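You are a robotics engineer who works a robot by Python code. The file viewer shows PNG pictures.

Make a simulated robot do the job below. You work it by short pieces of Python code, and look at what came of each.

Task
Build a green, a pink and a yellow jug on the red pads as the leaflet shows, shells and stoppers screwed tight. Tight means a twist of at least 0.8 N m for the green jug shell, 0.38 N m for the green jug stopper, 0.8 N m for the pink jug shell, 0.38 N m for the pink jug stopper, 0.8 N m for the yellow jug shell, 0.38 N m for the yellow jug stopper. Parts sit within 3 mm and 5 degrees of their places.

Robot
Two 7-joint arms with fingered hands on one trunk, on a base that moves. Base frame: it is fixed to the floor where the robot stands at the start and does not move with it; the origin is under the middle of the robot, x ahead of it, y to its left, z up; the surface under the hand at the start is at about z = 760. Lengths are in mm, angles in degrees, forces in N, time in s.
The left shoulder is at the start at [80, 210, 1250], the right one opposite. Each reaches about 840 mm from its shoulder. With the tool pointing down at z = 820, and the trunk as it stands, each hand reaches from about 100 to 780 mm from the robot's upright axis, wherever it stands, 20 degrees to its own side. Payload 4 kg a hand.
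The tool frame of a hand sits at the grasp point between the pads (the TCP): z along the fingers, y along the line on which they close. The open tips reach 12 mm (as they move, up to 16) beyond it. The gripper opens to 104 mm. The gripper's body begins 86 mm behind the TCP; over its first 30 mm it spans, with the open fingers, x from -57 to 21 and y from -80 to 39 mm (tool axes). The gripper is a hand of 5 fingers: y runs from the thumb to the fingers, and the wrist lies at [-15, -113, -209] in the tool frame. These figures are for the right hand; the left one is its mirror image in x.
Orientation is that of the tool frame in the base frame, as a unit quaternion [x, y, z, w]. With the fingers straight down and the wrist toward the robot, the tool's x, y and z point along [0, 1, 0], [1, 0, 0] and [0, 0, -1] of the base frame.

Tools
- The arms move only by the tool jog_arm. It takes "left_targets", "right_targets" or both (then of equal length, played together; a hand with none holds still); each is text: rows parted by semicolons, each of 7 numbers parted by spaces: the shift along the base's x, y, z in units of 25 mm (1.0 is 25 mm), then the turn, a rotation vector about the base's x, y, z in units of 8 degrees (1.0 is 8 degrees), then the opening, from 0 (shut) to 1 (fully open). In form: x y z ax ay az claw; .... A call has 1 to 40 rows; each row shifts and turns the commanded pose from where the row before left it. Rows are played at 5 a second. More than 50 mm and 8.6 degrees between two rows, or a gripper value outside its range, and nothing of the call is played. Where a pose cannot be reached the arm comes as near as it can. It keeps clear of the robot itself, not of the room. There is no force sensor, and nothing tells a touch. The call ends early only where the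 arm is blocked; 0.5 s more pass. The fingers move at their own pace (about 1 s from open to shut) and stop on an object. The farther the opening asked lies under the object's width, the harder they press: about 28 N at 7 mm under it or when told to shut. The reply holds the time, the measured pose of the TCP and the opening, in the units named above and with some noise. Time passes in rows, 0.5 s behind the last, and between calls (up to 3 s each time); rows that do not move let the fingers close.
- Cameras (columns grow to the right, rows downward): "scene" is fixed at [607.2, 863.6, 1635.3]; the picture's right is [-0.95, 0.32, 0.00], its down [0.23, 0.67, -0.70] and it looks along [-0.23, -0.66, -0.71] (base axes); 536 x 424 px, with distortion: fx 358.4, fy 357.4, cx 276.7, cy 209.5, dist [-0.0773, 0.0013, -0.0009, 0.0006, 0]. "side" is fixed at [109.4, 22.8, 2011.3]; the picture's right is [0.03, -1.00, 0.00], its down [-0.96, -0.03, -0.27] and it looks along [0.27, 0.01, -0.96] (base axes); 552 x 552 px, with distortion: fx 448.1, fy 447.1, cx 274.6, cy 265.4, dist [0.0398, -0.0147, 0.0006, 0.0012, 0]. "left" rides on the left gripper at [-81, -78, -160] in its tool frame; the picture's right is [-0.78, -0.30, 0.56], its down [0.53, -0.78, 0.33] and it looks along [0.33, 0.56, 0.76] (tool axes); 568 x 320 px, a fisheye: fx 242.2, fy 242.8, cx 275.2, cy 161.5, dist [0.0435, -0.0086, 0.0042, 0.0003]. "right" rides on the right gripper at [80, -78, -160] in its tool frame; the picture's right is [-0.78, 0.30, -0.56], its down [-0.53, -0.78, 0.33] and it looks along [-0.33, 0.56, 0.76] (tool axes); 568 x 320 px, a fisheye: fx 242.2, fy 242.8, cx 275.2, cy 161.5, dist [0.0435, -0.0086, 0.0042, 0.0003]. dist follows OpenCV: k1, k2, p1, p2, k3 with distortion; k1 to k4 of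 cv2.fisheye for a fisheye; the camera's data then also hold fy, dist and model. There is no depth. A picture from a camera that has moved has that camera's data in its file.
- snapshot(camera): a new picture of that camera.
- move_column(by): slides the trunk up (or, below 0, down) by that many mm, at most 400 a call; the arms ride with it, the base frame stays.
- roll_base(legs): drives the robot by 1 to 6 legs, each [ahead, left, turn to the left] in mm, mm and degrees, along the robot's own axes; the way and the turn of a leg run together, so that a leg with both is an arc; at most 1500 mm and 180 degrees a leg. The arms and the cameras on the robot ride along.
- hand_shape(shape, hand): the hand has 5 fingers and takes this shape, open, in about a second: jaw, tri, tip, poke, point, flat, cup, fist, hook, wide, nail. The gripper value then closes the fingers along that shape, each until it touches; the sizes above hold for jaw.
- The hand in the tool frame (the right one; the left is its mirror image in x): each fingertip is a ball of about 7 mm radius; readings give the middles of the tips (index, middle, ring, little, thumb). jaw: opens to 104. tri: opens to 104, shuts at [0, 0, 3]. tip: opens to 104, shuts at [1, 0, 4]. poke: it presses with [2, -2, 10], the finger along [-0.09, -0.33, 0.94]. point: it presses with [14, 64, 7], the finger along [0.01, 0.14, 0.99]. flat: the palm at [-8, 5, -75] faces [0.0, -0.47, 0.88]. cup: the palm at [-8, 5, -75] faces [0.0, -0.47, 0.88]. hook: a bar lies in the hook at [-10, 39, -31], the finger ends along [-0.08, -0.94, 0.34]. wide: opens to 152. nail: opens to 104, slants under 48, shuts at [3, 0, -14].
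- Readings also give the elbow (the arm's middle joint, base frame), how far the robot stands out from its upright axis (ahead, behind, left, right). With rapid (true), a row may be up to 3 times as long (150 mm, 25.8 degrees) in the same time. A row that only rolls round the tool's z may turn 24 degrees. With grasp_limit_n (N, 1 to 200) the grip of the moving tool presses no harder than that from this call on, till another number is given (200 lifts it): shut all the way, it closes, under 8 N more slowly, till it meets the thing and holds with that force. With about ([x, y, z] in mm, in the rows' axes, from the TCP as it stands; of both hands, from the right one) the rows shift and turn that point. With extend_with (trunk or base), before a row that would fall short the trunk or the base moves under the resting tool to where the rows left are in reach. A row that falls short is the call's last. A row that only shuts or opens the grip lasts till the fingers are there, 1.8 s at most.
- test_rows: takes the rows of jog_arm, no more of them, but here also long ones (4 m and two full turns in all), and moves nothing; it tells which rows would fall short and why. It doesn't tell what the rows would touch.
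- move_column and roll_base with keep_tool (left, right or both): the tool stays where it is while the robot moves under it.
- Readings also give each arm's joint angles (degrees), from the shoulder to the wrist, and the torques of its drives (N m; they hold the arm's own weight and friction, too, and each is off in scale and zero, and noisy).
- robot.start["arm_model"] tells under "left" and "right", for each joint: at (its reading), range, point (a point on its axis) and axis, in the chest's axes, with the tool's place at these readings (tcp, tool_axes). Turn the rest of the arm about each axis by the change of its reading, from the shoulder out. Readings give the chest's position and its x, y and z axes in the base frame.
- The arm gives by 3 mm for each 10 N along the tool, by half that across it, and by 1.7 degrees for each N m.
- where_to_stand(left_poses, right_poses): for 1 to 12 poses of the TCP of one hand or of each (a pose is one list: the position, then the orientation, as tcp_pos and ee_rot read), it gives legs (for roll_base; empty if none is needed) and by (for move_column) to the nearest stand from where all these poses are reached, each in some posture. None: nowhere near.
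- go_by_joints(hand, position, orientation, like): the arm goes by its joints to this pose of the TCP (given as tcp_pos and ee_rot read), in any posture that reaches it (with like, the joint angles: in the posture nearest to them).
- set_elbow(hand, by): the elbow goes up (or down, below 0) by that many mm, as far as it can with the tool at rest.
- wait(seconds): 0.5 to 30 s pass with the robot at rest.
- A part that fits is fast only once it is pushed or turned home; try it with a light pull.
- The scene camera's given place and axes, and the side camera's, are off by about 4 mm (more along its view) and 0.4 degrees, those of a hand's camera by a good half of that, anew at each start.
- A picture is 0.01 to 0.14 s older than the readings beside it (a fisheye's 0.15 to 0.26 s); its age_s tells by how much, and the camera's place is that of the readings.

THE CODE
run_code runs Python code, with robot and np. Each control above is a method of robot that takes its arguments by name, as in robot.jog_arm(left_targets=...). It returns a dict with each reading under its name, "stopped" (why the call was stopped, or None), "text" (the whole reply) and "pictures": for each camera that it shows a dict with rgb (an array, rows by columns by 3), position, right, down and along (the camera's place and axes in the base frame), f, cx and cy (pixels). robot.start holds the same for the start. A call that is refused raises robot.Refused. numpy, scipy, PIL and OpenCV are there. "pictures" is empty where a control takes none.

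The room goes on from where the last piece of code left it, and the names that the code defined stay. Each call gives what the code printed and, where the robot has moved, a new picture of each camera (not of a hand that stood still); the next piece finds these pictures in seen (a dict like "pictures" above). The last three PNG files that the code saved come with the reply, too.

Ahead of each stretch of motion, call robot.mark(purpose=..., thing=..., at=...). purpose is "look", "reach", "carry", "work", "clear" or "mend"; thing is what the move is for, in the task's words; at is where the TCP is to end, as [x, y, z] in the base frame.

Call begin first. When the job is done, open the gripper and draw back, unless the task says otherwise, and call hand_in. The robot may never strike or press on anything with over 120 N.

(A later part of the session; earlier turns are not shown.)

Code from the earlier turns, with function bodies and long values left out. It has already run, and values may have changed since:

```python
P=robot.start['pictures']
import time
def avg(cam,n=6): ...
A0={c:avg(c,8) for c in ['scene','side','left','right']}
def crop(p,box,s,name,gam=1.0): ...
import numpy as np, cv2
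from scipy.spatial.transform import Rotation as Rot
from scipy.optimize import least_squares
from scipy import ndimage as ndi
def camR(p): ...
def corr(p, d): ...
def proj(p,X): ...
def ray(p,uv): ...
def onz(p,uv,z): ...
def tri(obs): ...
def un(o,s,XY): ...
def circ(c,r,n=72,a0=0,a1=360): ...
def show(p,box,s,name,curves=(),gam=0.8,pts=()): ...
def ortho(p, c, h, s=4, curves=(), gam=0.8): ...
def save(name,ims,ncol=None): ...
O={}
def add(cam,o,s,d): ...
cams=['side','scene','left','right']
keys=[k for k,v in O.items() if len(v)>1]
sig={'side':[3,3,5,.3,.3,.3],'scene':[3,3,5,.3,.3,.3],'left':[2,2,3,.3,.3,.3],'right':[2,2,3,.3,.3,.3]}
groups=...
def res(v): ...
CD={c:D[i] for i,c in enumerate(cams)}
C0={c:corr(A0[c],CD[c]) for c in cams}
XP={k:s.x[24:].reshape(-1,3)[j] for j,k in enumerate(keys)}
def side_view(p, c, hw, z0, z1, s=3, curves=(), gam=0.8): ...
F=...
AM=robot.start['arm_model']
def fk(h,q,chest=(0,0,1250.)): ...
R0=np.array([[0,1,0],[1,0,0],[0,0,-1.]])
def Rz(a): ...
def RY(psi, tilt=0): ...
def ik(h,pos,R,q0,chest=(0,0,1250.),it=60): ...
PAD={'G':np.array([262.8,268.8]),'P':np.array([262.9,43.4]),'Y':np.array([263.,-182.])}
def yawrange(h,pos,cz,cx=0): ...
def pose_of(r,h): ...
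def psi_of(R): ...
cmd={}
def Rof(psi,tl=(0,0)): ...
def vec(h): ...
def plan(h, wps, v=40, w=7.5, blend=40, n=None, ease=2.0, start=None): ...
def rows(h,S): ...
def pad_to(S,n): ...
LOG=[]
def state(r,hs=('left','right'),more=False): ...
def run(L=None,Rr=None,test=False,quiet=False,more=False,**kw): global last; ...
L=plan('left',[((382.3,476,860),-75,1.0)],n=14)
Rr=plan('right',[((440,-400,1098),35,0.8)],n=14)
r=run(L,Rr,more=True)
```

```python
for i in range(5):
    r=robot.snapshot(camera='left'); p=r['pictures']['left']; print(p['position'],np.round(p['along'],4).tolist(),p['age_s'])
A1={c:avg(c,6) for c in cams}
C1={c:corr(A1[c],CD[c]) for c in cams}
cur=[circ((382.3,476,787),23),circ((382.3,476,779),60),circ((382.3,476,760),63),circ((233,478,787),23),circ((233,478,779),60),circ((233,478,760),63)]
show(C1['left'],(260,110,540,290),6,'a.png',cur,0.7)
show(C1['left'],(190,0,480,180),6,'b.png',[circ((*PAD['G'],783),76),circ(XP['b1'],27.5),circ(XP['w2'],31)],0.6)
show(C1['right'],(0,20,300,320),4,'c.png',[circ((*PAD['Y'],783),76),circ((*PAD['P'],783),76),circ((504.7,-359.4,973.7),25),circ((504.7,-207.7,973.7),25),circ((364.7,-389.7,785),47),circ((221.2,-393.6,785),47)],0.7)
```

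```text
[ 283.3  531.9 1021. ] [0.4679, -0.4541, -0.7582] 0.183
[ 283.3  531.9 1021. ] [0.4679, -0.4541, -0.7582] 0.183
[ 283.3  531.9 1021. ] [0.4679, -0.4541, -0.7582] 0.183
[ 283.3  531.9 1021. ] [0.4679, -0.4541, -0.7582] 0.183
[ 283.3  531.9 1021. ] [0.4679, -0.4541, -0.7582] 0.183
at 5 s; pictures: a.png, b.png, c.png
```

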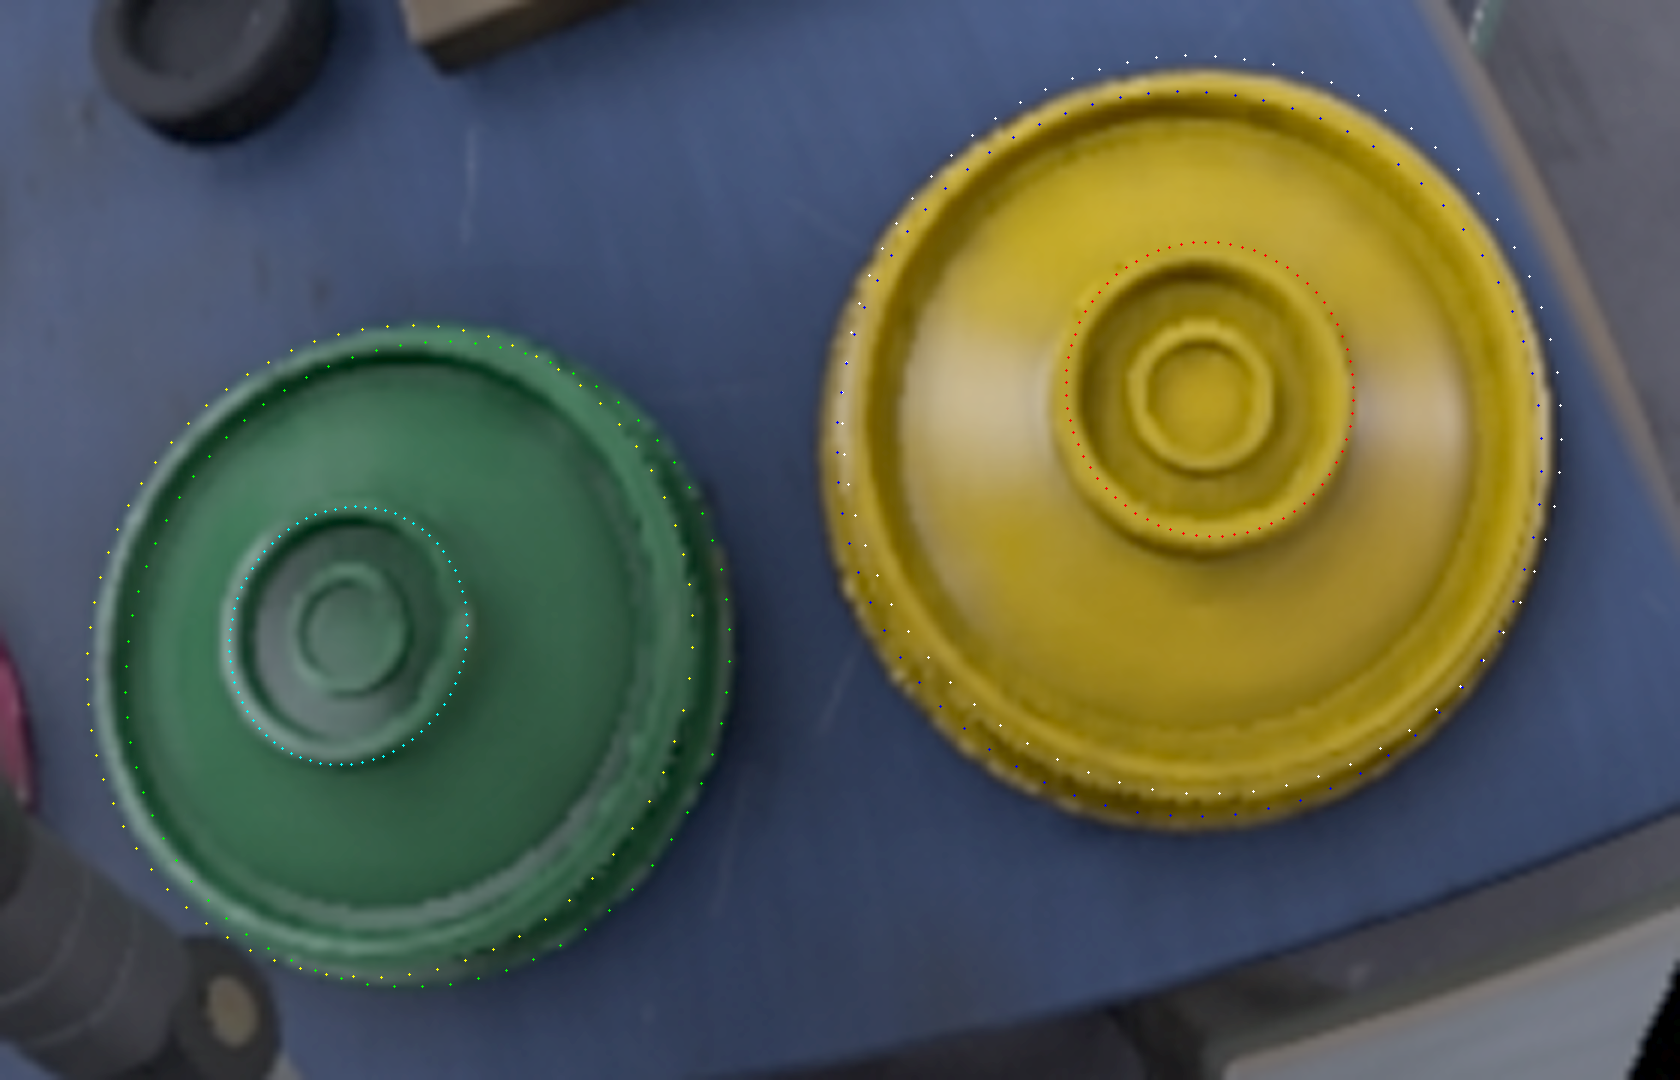

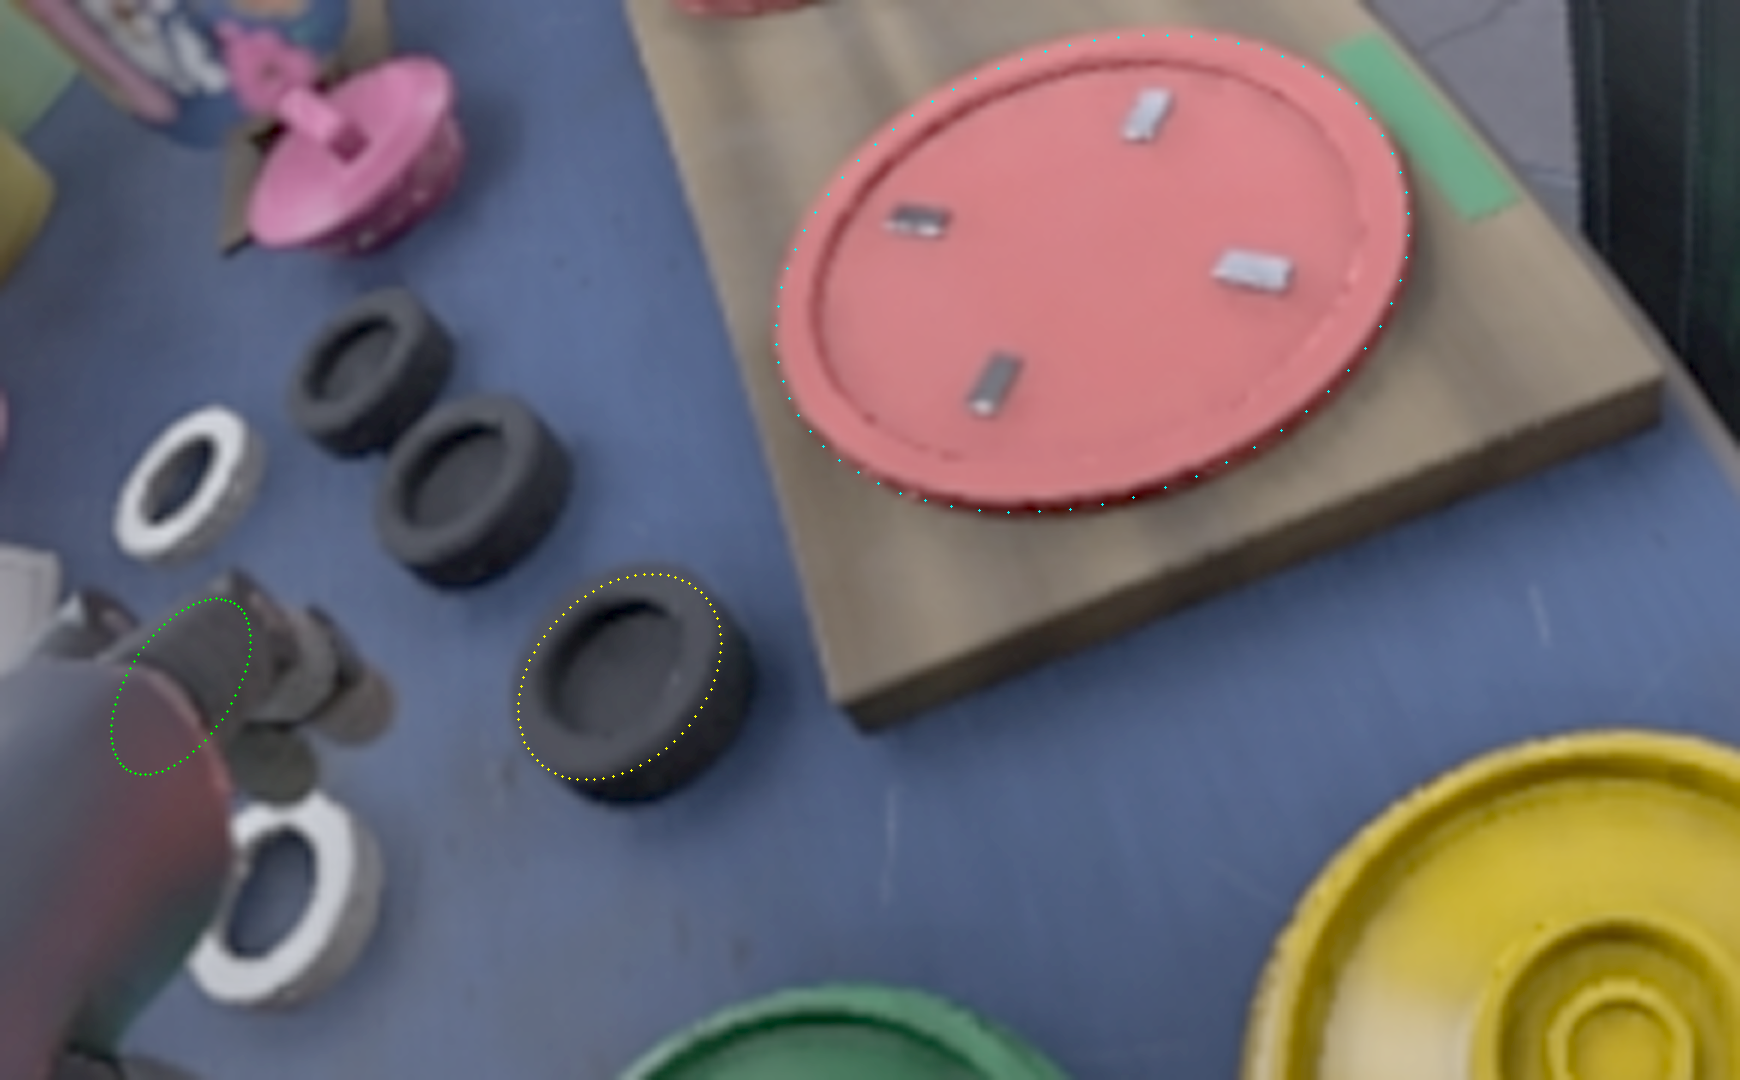

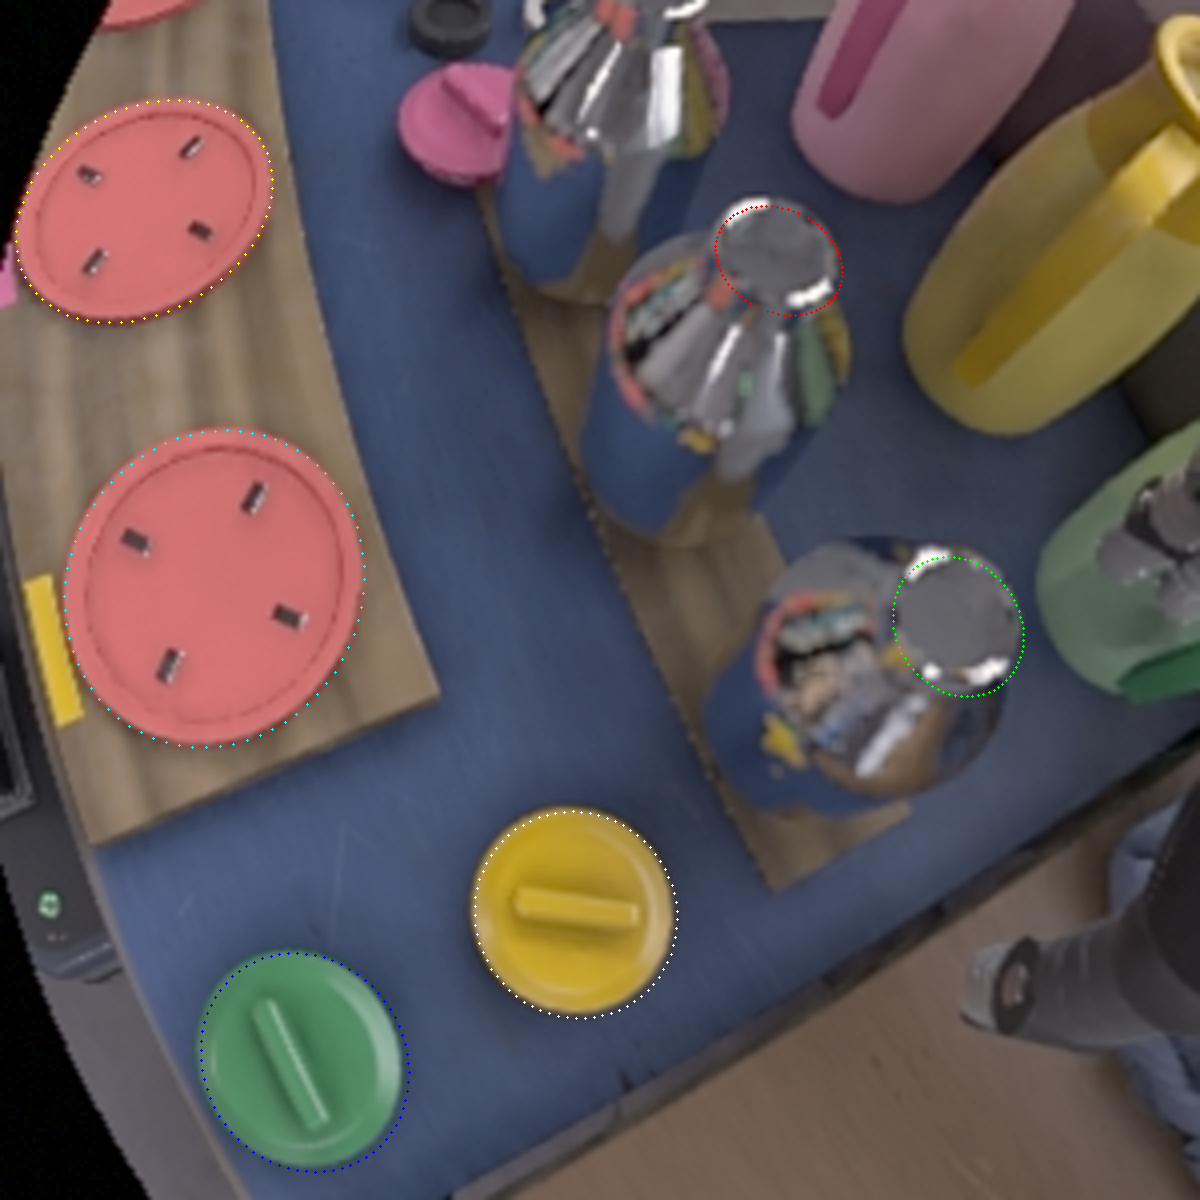

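```python
lib2=r'''
def samp(im,uv):
    return np.stack([ndi.map_coordinates(im[...,k],[uv[...,1],uv[...,0]],order=3,mode='nearest') for k in range(3)],-1)
def edges(p,c,R,arc='all',ch=None,pol=0,win=2.5,n=60,thr=4,half=85,skip=None):
    # edge points near a level circle; ch: colour weights; pol=+1: value rises outward
    im=p['f32'] if 'f32' in p else p['rgb'].astype(np.float32)
    c=np.array(c,float); a=np.radians(np.arange(n)*360/n); d=c-p['position']; far=np.arctan2(d[1],d[0])
    if arc=='far': a=a[np.cos(a-far)>np.cos(np.radians(half))]
    elif arc=='near': a=a[np.cos(a-far)<-np.cos(np.radians(half))]
    elif arc!='all': a=np.radians(np.arange(arc[0],arc[1],360/n))
    e=np.stack([np.cos(a),np.sin(a),0*a],-1); t=np.stack([-np.sin(a),np.cos(a),0*a],-1)
    u=proj(p,c+R*e); tt=proj(p,c+R*e+t*.5)-u; tt/=np.linalg.norm(tt,axis=1)[:,None]
    nn=np.stack([tt[:,1],-tt[:,0]],-1); sg=np.sign(((proj(p,c+(R+.5)*e)-u)*nn).sum(1)); nn*=sg[:,None]
    s=np.arange(-win-.5,win+.51,.125); G=u[:,None,:]+s[None,:,None]*nn[:,None,:]
    V=sum(samp(im,G+k*tt[:,None,:]) for k in (-.8,0,.8))/3
    if ch is None: g=np.linalg.norm(V[:,8:]-V[:,:-8],axis=-1)/1.7
    else:
        v=V@np.array(ch,float); g=v[:,8:]-v[:,:-8]; g=g*pol if pol else np.abs(g)
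    sm=s[4:-4]; k=g.argmax(1); H,W=im.shape[:2]
    ok=(k>0)&(k<len(sm)-1)&(g.max(1)>thr)&(u[:,0]>3)&(u[:,0]<W-4)&(u[:,1]>3)&(u[:,1]<H-4)&(V.max(-1).min(1)>4)
    out=(u+sm[k][:,None]*nn)[ok]
    if skip is not None and len(out): out=out[~skip(out)]
    return out
def cres(p,uv,c,R):
    X=onz(p,uv,c[2]); d=X[:,:2]-c[:2]; r=np.linalg.norm(d,axis=1); e=np.c_[d/r[:,None],0*r]
    Q=np.array(c)+R*e; u=proj(p,Q); t=proj(p,Q+.5*np.c_[-e[:,1],e[:,0],0*r])-u; t/=np.linalg.norm(t,axis=1)[:,None]
    return (uv-u)[:,0]*t[:,1]-(uv-u)[:,1]*t[:,0]
def fitc(obs,c,R,free='xy',rep=2,verbose=True):
    # obs: list of (picture, dz, dR, edge kwargs); one axis, common centre
    c=np.array(c,float); par=dict(x=c[0],y=c[1],z=c[2],r=R)
    for it in range(rep):
        E=[edges(p,[par['x'],par['y'],par['z']+dz],par['r']+dR,**kw) for p,dz,dR,kw in obs]
        def f(v):
            q=dict(par); q.update(zip(free,v))
            return np.concatenate([cres(p,uv,np.array([q['x'],q['y'],q['z']+dz]),q['r']+dR) for (p,dz,dR,kw),uv in zip(obs,E) if len(uv)])
        s=least_squares(f,[par[k] for k in free],loss='cauchy',f_scale=.4); par.update(zip(free,s.x))
    r=f(s.x)
    if verbose: print('fit',{k:round(float(v),2) for k,v in par.items()},'n',[len(e) for e in E],'med %.2f'%np.median(np.abs(r)),'inl %.2f'%np.mean(np.abs(r)<.7))
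    return np.array([par['x'],par['y'],par['z']]),par['r'],E
'''
open('lib2.py','w').write(lib2); exec(lib2)
RED=[1,-.5,-.5]; LUM=[.33,.33,.33]
# global adjustment
VIEWS={}  # name -> (cam, raw picture)
for c in cams: VIEWS[c+'0']=(c,A0[c]); VIEWS[c+'1']=(c,A1[c])
PAR={'padR':76.,'padz':783.,'wR':31.,'wr':18.5,'wz':770.5}
for k in PAD: PAR['pad'+k+'x'],PAR['pad'+k+'y']=PAD[k]
for k in ['w1','w2','w3']: PAR[k+'x'],PAR[k+'y']=XP[k][:2]
VD={v:np.zeros(6) for v in VIEWS}
def view(v):
    c,p=VIEWS[v]; return corr(p,CD[c]+VD.get(v,np.zeros(6)))
CO=[] # (view, xkey, ykey, zkey, rkey, kw)
for v,ks in dict(side1='GPY',scene1='GPY',left0='G',right0='P',left1='G',right1='PY').items():
    for k in ks:
        CO.append((v,'pad'+k+'x','pad'+k+'y','padz','padR',dict(arc='all',ch=[1,0,0],pol=-1,thr=8)))
for v,ks in dict(side1='123',scene1='123',left0='123',right0='123',left1='3').items():
    for k in ks:
        CO.append((v,'w'+k+'x','w'+k+'y','wz','wR',dict(arc='all',ch=LUM,pol=-1,n=24,thr=15)))
        CO.append((v,'w'+k+'x','w'+k+'y','wz','wr',dict(arc='all',ch=LUM,pol=1,n=16,thr=15)))
PO=[(c+'0',k,uv) for k in keys if k[0] not in 'wb' or k.startswith('bc') for c,uv in O[k].items()]
for k,uv in dict(gpp=(997,383),gpm=(917,219),gmp=(1254,270),gmm=(1148,113),bc=(838,707)).items(): PO.append(('left1',k,un((190,0),6,uv)))
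for k,uv in dict(ppp=(191,147),ppm=(201,231),pmp=(90,174),pmm=(96,262),bc2=(439,694)).items(): PO.append(('right1',k,un((0,20),4,uv)))
for k,uv in dict(f2=(776,255),f3=(955,619)).items(): PO.append(('right1',k,un((0,20),4,uv)))
for k in ['f1','f2','f3']:
    XP[k]=tri([(C0[c],uv) for c,uv in F[k].items()])[0]
    for c,uv in F[k].items(): PO.append((c+'0',k,uv))
def adjust(rep=2):
    global CD
    for it in range(rep):
        E=[edges(view(v),[PAR[x],PAR[y],PAR[z]],PAR[r],**kw) for v,x,y,z,r,kw in CO]
        pk=sorted({k for _,k,_ in PO}); nk=list(PAR); hv=[v for v in VIEWS if VIEWS[v][0] in('left','right') and (any(o[0]==v for o in CO) or any(o[0]==v for o in PO))]
        x0=np.r_[np.concatenate([CD[c] for c in cams]),np.concatenate([VD[v] for v in hv]),[PAR[k] for k in nk],np.concatenate([XP[k] for k in pk])]
        def unp(x):
            D=dict(zip(cams,x[:24].reshape(4,6))); i=24+6*len(hv); W=dict(zip(hv,x[24:i].reshape(-1,6)))
            Q=dict(zip(nk,x[i:i+len(nk)])); X=dict(zip(pk,x[i+len(nk):].reshape(-1,3))); return D,W,Q,X
        def f(x):
            D,W,Q,X=unp(x); Vw={v:corr(p,D[c]+W.get(v,np.zeros(6))) for v,(c,p) in VIEWS.items()}
            r=[D[c]/sig[c] for c in cams]+[W[v]/[.5,.5,.5,.1,.1,.1] for v in hv]
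            o=[cres(Vw[v],uv,np.array([Q[a],Q[b],Q[z]]),Q[rr])/0.6 for (v,a,b,z,rr,kw),uv in zip(CO,E) if len(uv)]
            o+=[(proj(Vw[v],X[k])-uv)/0.4 for v,k,uv in PO]
            o=np.concatenate(o); o=np.sign(o)*np.sqrt(np.log1p(o*o))
            for g in groups[2:]+[['f1','f2','f3']]:
                z=np.array([X[k][2] for k in g]); r.append((z-z.mean())/.2)
            return np.concatenate(r+[o])
        s=least_squares(f,x0,x_scale='jac',max_nfev=15); D,W,Q,X=unp(s.x)
        CD=D; VD.update(W); PAR.update(Q); XP.update(X)
    for c in cams: print(c,CD[c])
    for v in hv: print(v,VD[v])
    print({k:round(float(v),1) for k,v in PAR.items()}); print({k:np.round(XP[k],1).tolist() for k in pk}); print('cost',s.cost,len(s.fun))
t0=time.time(); adjust(); print(time.time()-t0)
```

```text
side [ 1.54  1.48 -0.67  0.14  0.01  0.12]
scene [-1.78  0.35  2.35 -0.35 -0.07  0.02]
left [-1.16  2.37  0.29 -0.33  0.37  0.1 ]
right [ 0.69 -0.6  -0.3   0.09 -0.14  0.07]
left0 [ 0.    0.18  0.01 -0.02 -0.01  0.04]
left1 [-0.08 -0.04 -0.01 -0.02  0.05 -0.03]
right0 [-0.02 -0.08 -0.03 -0.02 -0.01  0.04]
right1 [ 0.07  0.04  0.02  0.03 -0.   -0.03]
{'padR': 75.1, 'padz': 785.9, 'wR': 30.0, 'wr': 19.2, 'wz': 773.3, 'padGx': 262.2, 'padGy': 269.3, 'padPx': 262.1, 'padPy': 44.0, 'padYx': 262.2, 'padYy': -181.3, 'w1x': 510.2, 'w1y': 338.7, 'w2x': 549.7, 'w2y': 245.3, 'w3x': 552.3, 'w3y': 154.2}
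{'bc': [349.0, 358.2, 775.3], 'bc2': [349.3, -270.8, 775.4], 'f1': [502.3, -56.8, 975.2], 'f2': [502.9, -206.9, 975.2], 'f3': [503.1, -357.5, 975.2], 'gmm': [230.9, 238.1, 784.0], 'gmp': [230.8, 300.0, 784.0], 'gpm': [293.1, 237.8, 784.0], 'gpp': [292.9, 300.6, 784.0], 'hP': [652.0, -29.5, 843.6], 'lc': [624.6, 140.9, 768.3], 'ltr': [776.1, 142.6, 1026.0], 'pmm': [231.9, 13.2, 784.0], 'pmp': [230.6, 74.7, 784.0], 'ppm': [293.5, 12.5, 784.0], 'ppp': [293.1, 75.1, 784.0], 'rc': [546.6, 12.4, 764.6], 'spG': [829.0, -341.4, 1033.7], 'spP': [829.1, 48.7, 1033.7], 'spY': [830.0, -145.5, 1033.6]}
cost 52.77243588969724 1329
74.50934338569641
at 5 s; pictures: none, as the robot has not moved
```

```python
VW={v:view(v) for v in VIEWS}
CH={'G':[0,1,-1],'P':[1,-1,0],'Y':[.5,.5,-1]}
BASE={}
for k,c,vs in [('G',(382.3,476),['left1','left0','side0','scene0']),('Y',(234,479),['left1','side1','scene0']),('P',(532,482),['left0','side1','scene0'])]:
    print(k)
    c1,R1,E=fitc([(VW[v],0,0,dict(arc='far',ch=CH[k],pol=-1,half=60)) for v in vs],(*c,779),59.5,'xyzr',3)
    c2,R2,E=fitc([(VW[v],0,0,dict(arc='near',ch=CH[k],pol=-1,half=70)) for v in vs],(*c,762),63,'xyzr',3)
    c3,R3,E=fitc([(VW[v],0,0,dict(arc='far',ch=LUM,pol=1,half=80,win=1.5)) for v in vs],(*c,787),20,'xyzr',3)
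    BASE[k]=c1
ims=[]
for k in 'GY':
    for z in (780,):
        ims.append(ortho(VW['left1'],(*BASE[k][:2],z),70,6,gam=.7))
save('a.png',ims)
```

```text
G
fit {'x': 382.05, 'y': 475.7, 'z': 775.26, 'r': 60.92} n [20, 20, 20, 20] med 0.12 inl 1.00
fit {'x': 382.48, 'y': 475.51, 'z': 763.67, 'r': 63.92} n [23, 24, 23, 23] med 0.12 inl 0.98
fit {'x': 382.58, 'y': 475.13, 'z': 790.23, 'r': 19.93} n [27, 26, 25, 27] med 0.12 inl 1.00
Y
fit {'x': 234.59, 'y': 479.77, 'z': 782.14, 'r': 57.46} n [20, 20, 20] med 0.13 inl 1.00
fit {'x': 235.17, 'y': 479.05, 'z': 763.62, 'r': 63.5} n [23, 24, 24] med 0.13 inl 0.97
fit {'x': 234.97, 'y': 478.42, 'z': 788.74, 'r': 20.31} n [25, 26, 26] med 0.15 inl 0.99
P
fit {'x': 531.71, 'y': 481.73, 'z': 776.82, 'r': 61.09} n [20, 20, 20] med 0.12 inl 1.00
fit {'x': 532.03, 'y': 481.56, 'z': 763.5, 'r': 64.0} n [23, 16, 23] med 0.13 inl 0.94
fit {'x': 531.83, 'y': 480.79, 'z': 790.22, 'r': 19.87} n [25, 27, 27] med 0.15 inl 0.95
at 5 s; pictures: a.png
```

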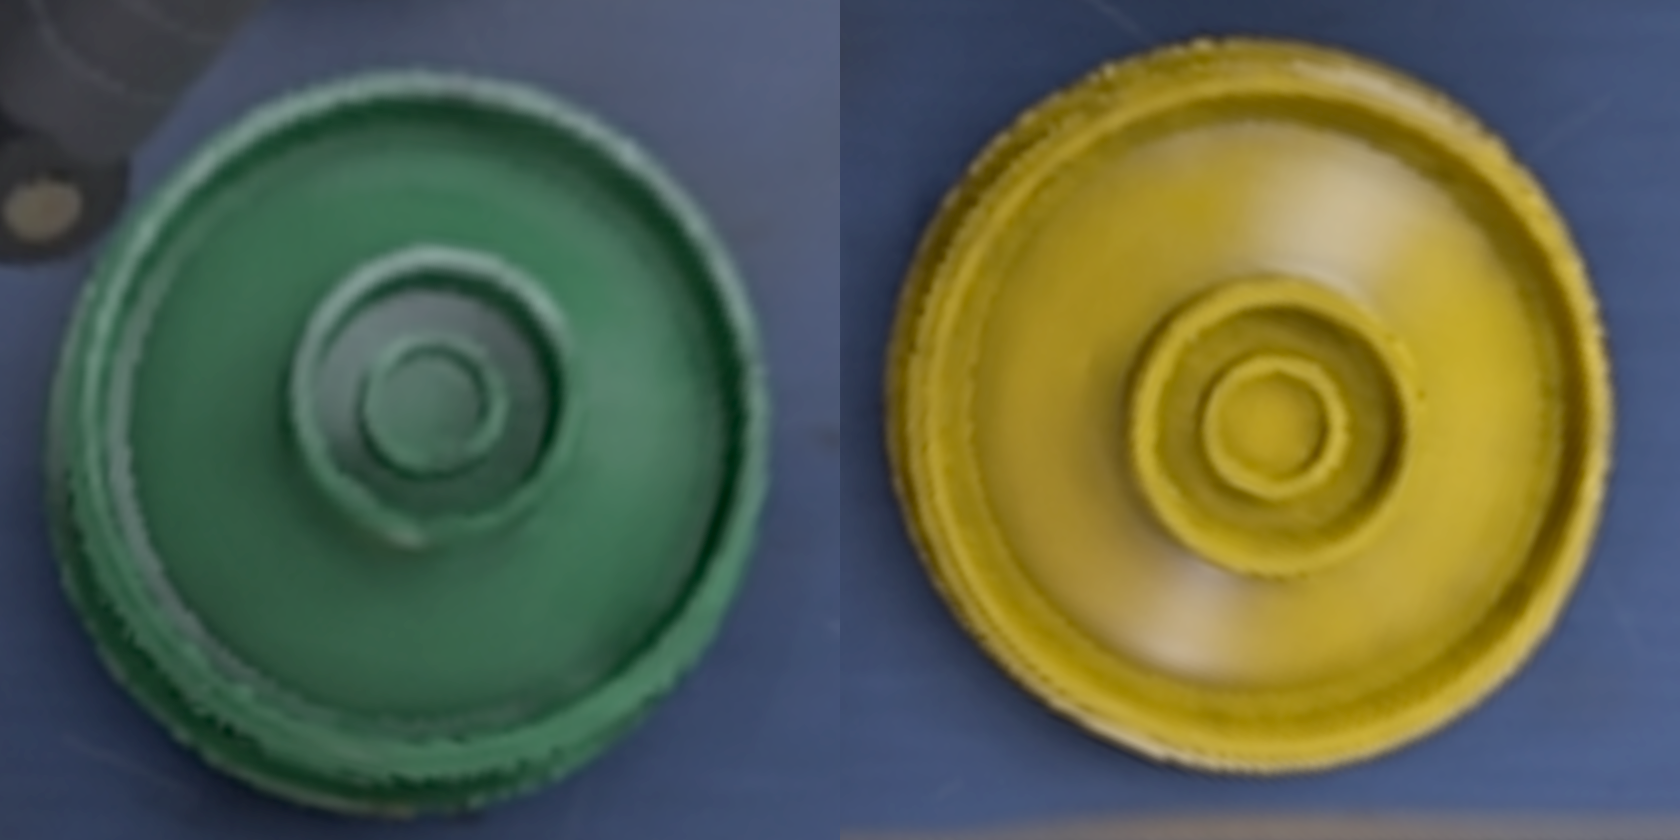

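```python
BASE={'G':np.array([382.4,475.5]),'Y':np.array([235.,479.]),'P':np.array([531.9,481.4])}
for k in PAD: PAD[k]=np.array([PAR['pad'+k+'x'],PAR['pad'+k+'y']])
def tcp_for(obj,off,psi,z):
    # TCP so that the point 'off' (tool x,y) lies on obj (x,y)
    o=RY(psi)@np.array([off[0],off[1],0.]); return np.array([obj[0]-o[0],obj[1]-o[1],z])
def grip(h,g,extra=0,**kw):
    s=vec(h); s[4]=g; S=np.repeat(s[None],1+extra,0)
    return run(**{('L' if h=='left' else 'Rr'):S},**kw)
def mv(h,wps,test=False,more=False,quiet=False,kw={},**pk):
    return run(**{('L' if h=='left' else 'Rr'):plan(h,wps,**pk)},test=test,more=more,quiet=quiet,**kw)
t=tcp_for(BASE['G'],(3,0),-75,774)
r=mv('left',[(t,-75,0.91)],v=25,more=True)
```

```text
["left joints allow a turn about the tool's z of: [70.0, -280.0]"]
left t 6.5 pos [379.  471.6 776.3] cmd [379.5  474.72 774.  ] dpos [-0.5  -3.12  2.3 ] psi -75.0 drot [-0.11 -0.01 -0.18] w 139.1 elb [123.1, 402.7, 1024.3]
   tips [[-5.7, 72.9, -7.3], [11.2, 75.5, -8.1], [27.4, 77.1, -11.1], [44.1, 73.3, -32.0], [0.3, -69.9, -4.9]] 
   q [72.7, 43.9, -49.4, 44.9, 66.0, -95.4, -116.4] tq [-0.38, 11.91, 2.53, 4.64, 0.7, -0.35, -0.03] chest [4.2, 0.8, 1252.1]
at 6 s; pictures: scene, left, side
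```

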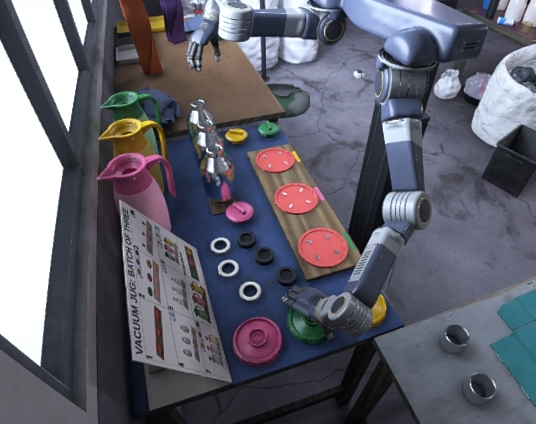

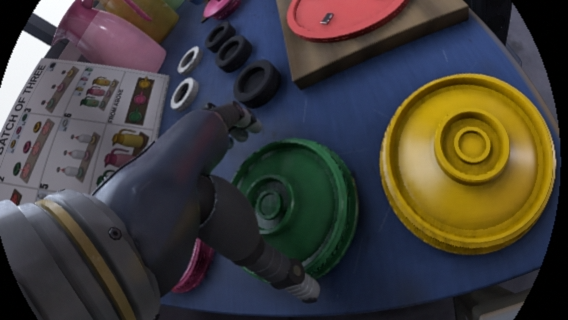

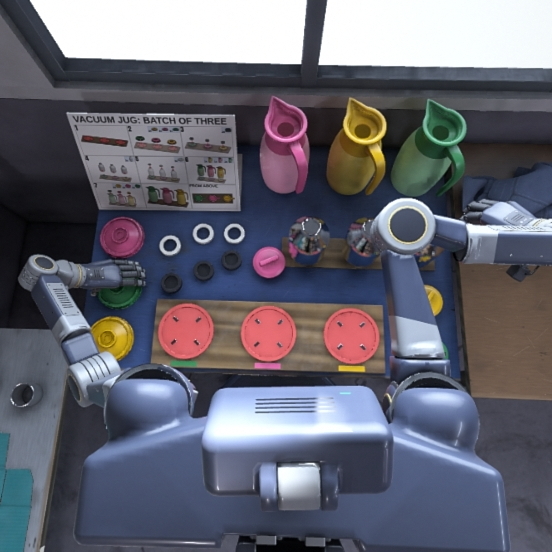

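```python
MP={'left':np.array([-81,-78,-160.]),'right':np.array([80,-78,-160.])}
# mount axes from the start data
MR={}
for h in MP:
    p,R=pose_of(robot.start,h); MR[h]=R.T@camR(P[h]); print(h,R.T@(P[h]['position']-p),MR[h].T)
def tool_from(p,h):
    R=camR(p)@MR[h].T; return p['position']-R@MP[h],R
for h,p in [('left',A1['left']),('right',A1['right']),('left',seen['left']),('left',last['pictures'].get('left'))]:
    if p is not None:
        t,R=tool_from(p,h); print(h,t,np.degrees(Rot.from_matrix(R@Rof(cmd[h]['psi']).T).as_rotvec()))
def look(h,n=3): return corr(avg(h,n),CD[h])
pl=look('left')
for k in 'GY':
    fitc([(pl,0,0,dict(arc='far',ch=LUM,pol=1,half=80,win=3))],(*BASE[k],790),20,'xy',3)
    fitc([(pl,0,0,dict(arc='near',ch=CH[k],pol=-1,half=70,win=3))],(*BASE[k],763.6),63.8,'xy',3)
show(pl,(180,80,400,310),5,'a.png',[circ((*BASE['G'],790),20),circ((*BASE['G'],779),59),circ((*BASE['G'],763.6),63.8)],0.6)
show(pl,(0,70,180,220),8,'b.png',[],0.7)
```

```text
left [ -82.45  -78.35 -160.35] [[-0.78 -0.3   0.56]
 [ 0.54 -0.78  0.33]
 [ 0.34  0.56  0.76]]
right [  79.17  -77.63 -159.6 ] [[-0.78  0.3  -0.56]
 [-0.54 -0.78  0.33]
 [-0.33  0.56  0.76]]
left [381.75 476.92 861.22] [-0.16 -0.04 -0.08]
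right [ 440.16 -402.04 1097.99] [-0.04 -0.15 -0.07]
left [377.39 471.05 774.45] [-0.02  0.1  -0.18]
fit {'x': 380.94, 'y': 473.92, 'z': 790.0, 'r': 20.0} n [15] med 0.11 inl 0.93
fit {'x': 381.26, 'y': 474.16, 'z': 763.6, 'r': 63.8} n [18] med 0.27 inl 0.94
fit {'x': 234.97, 'y': 477.89, 'z': 790.0, 'r': 20.0} n [27] med 0.11 inl 0.81
fit {'x': 234.33, 'y': 477.47, 'z': 763.6, 'r': 63.8} n [23] med 0.12 inl 1.00
at 6 s; pictures: a.png, b.png
```

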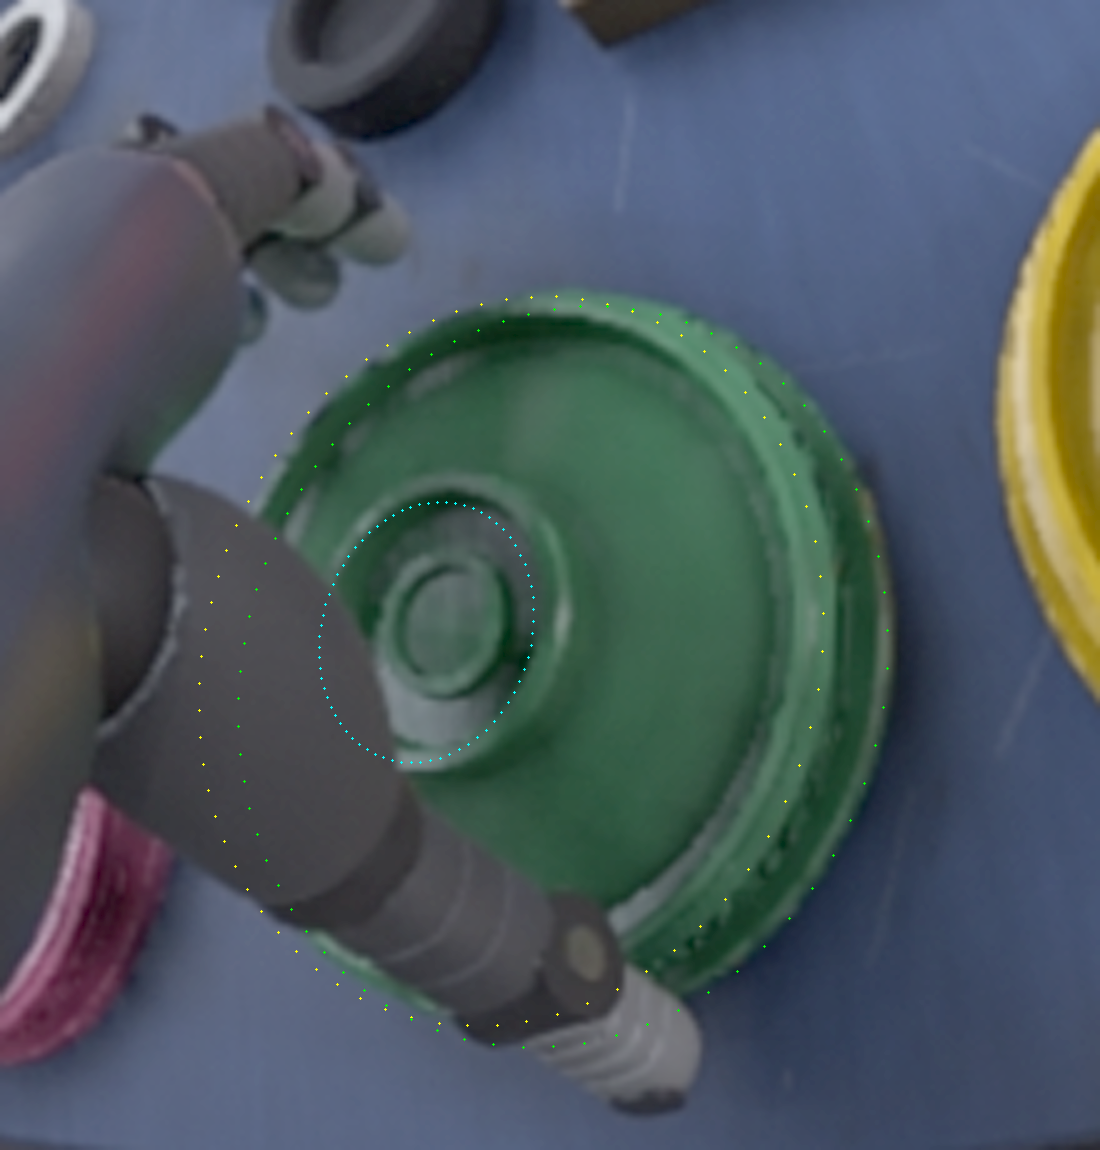

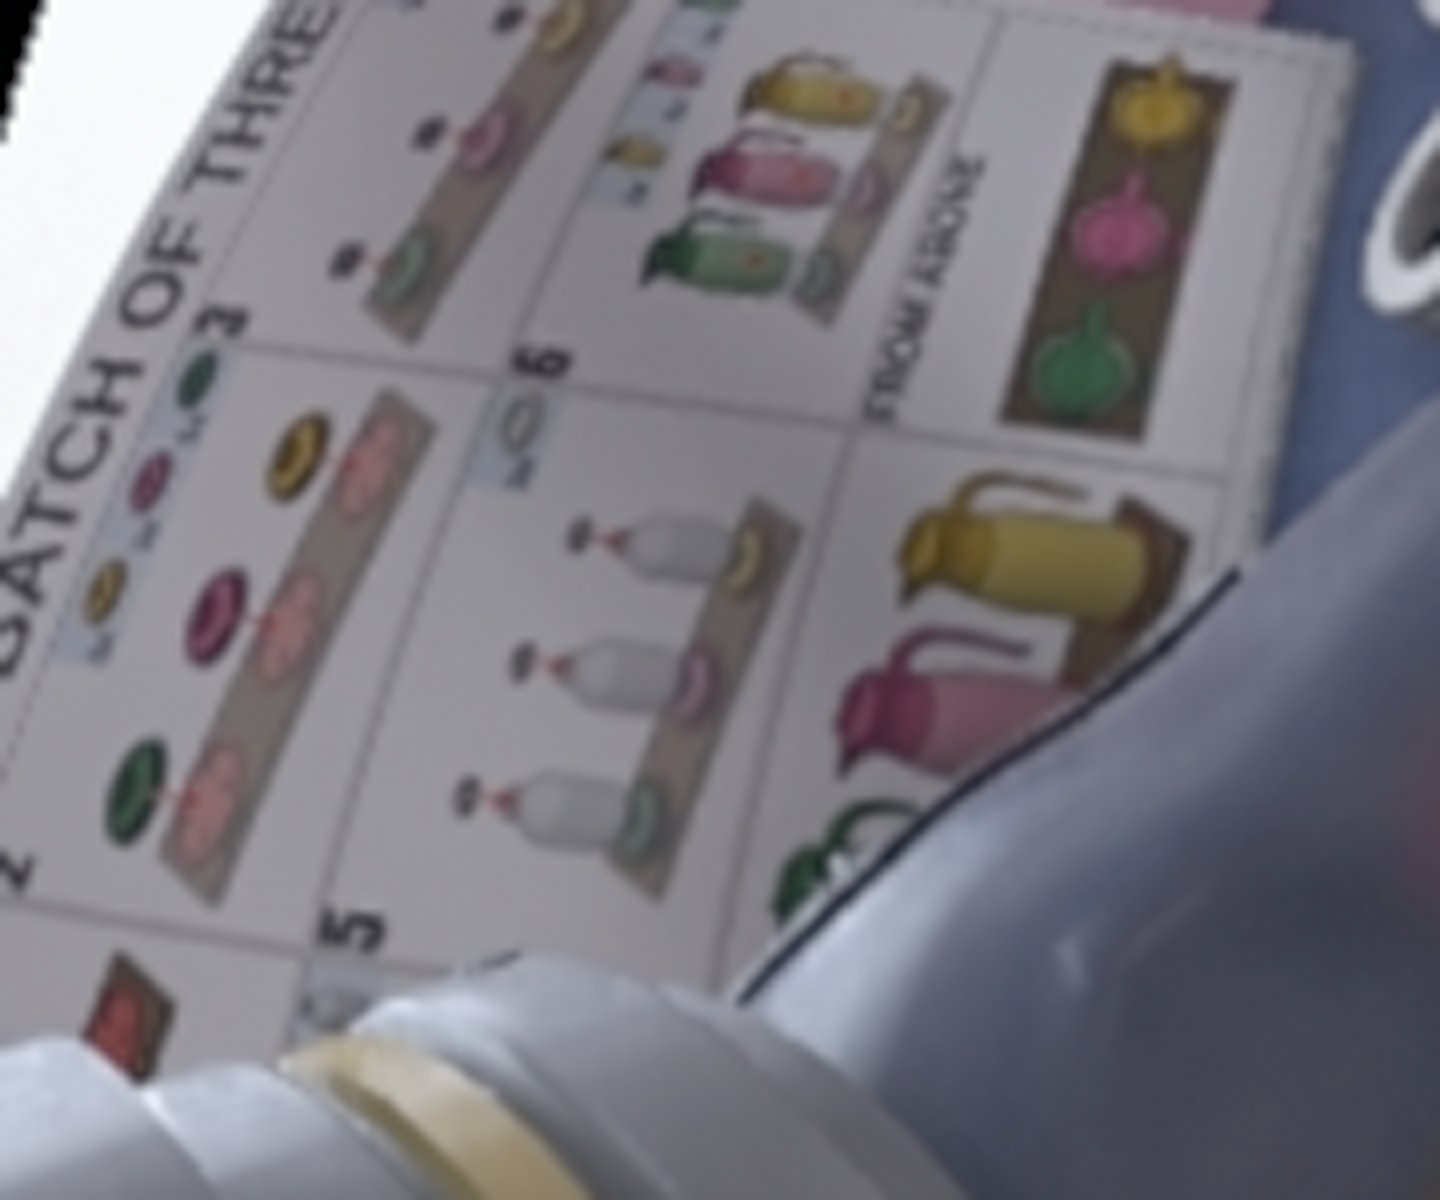

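```python
s=vec('left'); s[:3]+=[0.5,1.5,-2]; s[4]=0.87; s2=s.copy(); s2[4]=0.68
r=run(np.array([s,s2]),more=True)
```

```text
["left joints allow a turn about the tool's z of: [70.0, -280.0]"]
left t 8.0 pos [379.8 474.2 774. ] cmd [380.   476.22 772.  ] dpos [-0.2  -2.02  2.  ] psi -75.0 drot [-0.11 -0.01 -0.18] w 112.6 elb [125.4, 406.5, 1028.4]
   tips [[-6.2, 64.3, -0.5], [10.7, 63.4, 1.4], [27.9, 58.6, 0.1], [42.8, 57.0, -19.3], [-1.0, -62.1, 0.2]] 
   q [72.1, 44.5, -49.2, 43.5, 66.2, -95.1, -117.1] tq [-0.38, 11.76, 2.06, 4.24, 0.57, -0.33, 0.03] chest [4.1, 0.7, 1252.1]
at 8 s; pictures: scene, left, side
```

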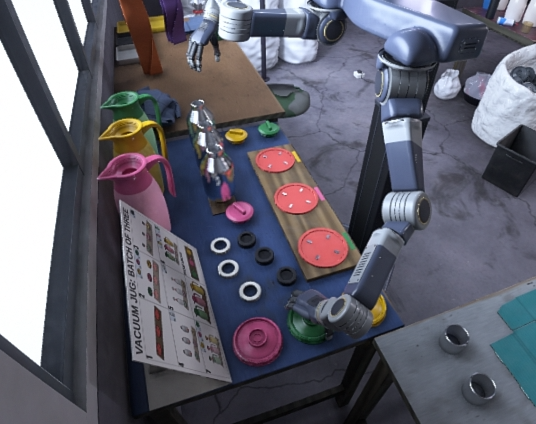

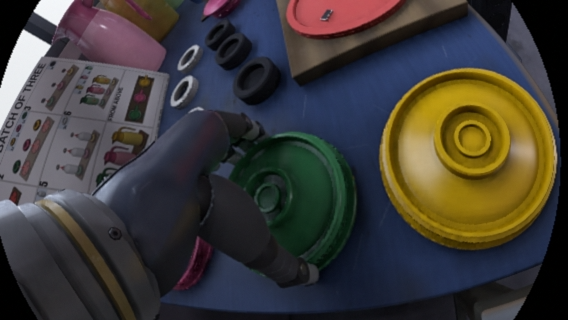

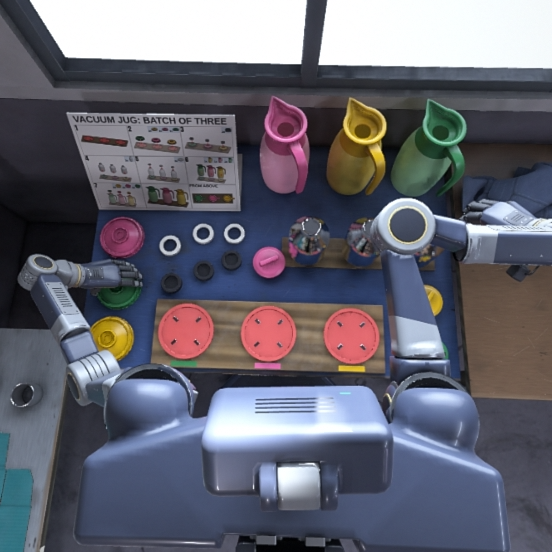

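```python
t=tcp_for(PAD['G'],(3,0),-75,815)
robot.mark(purpose="carry",thing="green jug base",at=[float(t[0]),float(t[1]),796])
p=cmd['left']['p']
r=mv('left',[((p[0],p[1],835),),((t[0],t[1],835),),(t,)],v=35,more=True)
pl=look('left'); ps=corr(avg('scene',4),CD['scene']); pd=corr(avg('side',4),CD['side'])
cur=[circ((*PAD['G'],786),75),circ((*PAD['G'],786),65),circ((*PAD['G'],790+41),20),circ((*PAD['G'],763.6+41),63.8)]
show(pl,(180,80,440,320),5,'a.png',cur,0.6)
save('b.png',[show(ps,(270,190,380,290),6,None,cur),show(pd,(130,270,240,380),6,None,cur)])
```

```text
["left joints allow a turn about the tool's z of: [200.0, -20.0]"]
left t 12.2 pos [258.9 267.2 816.9] cmd [259.34 268.49 815.  ] dpos [-0.44 -1.29  1.9 ] psi -75.0 drot [ 0.    0.   -0.18] w 110.5 elb [27.6, 503.8, 1202.1]
   tips [[-6.7, 63.0, 1.5], [10.5, 63.4, 2.1], [26.8, 59.5, 0.4], [42.6, 54.2, -16.7], [1.1, -63.5, -1.3]] 
   q [97.1, 78.3, -135.7, 107.6, 108.3, -37.0, -85.3] tq [-0.18, 9.05, 3.84, 2.9, 0.57, 0.0, -0.06] chest [2.7, -0.4, 1247.7]
at 12 s; pictures: scene, left, side, a.png, b.png
```

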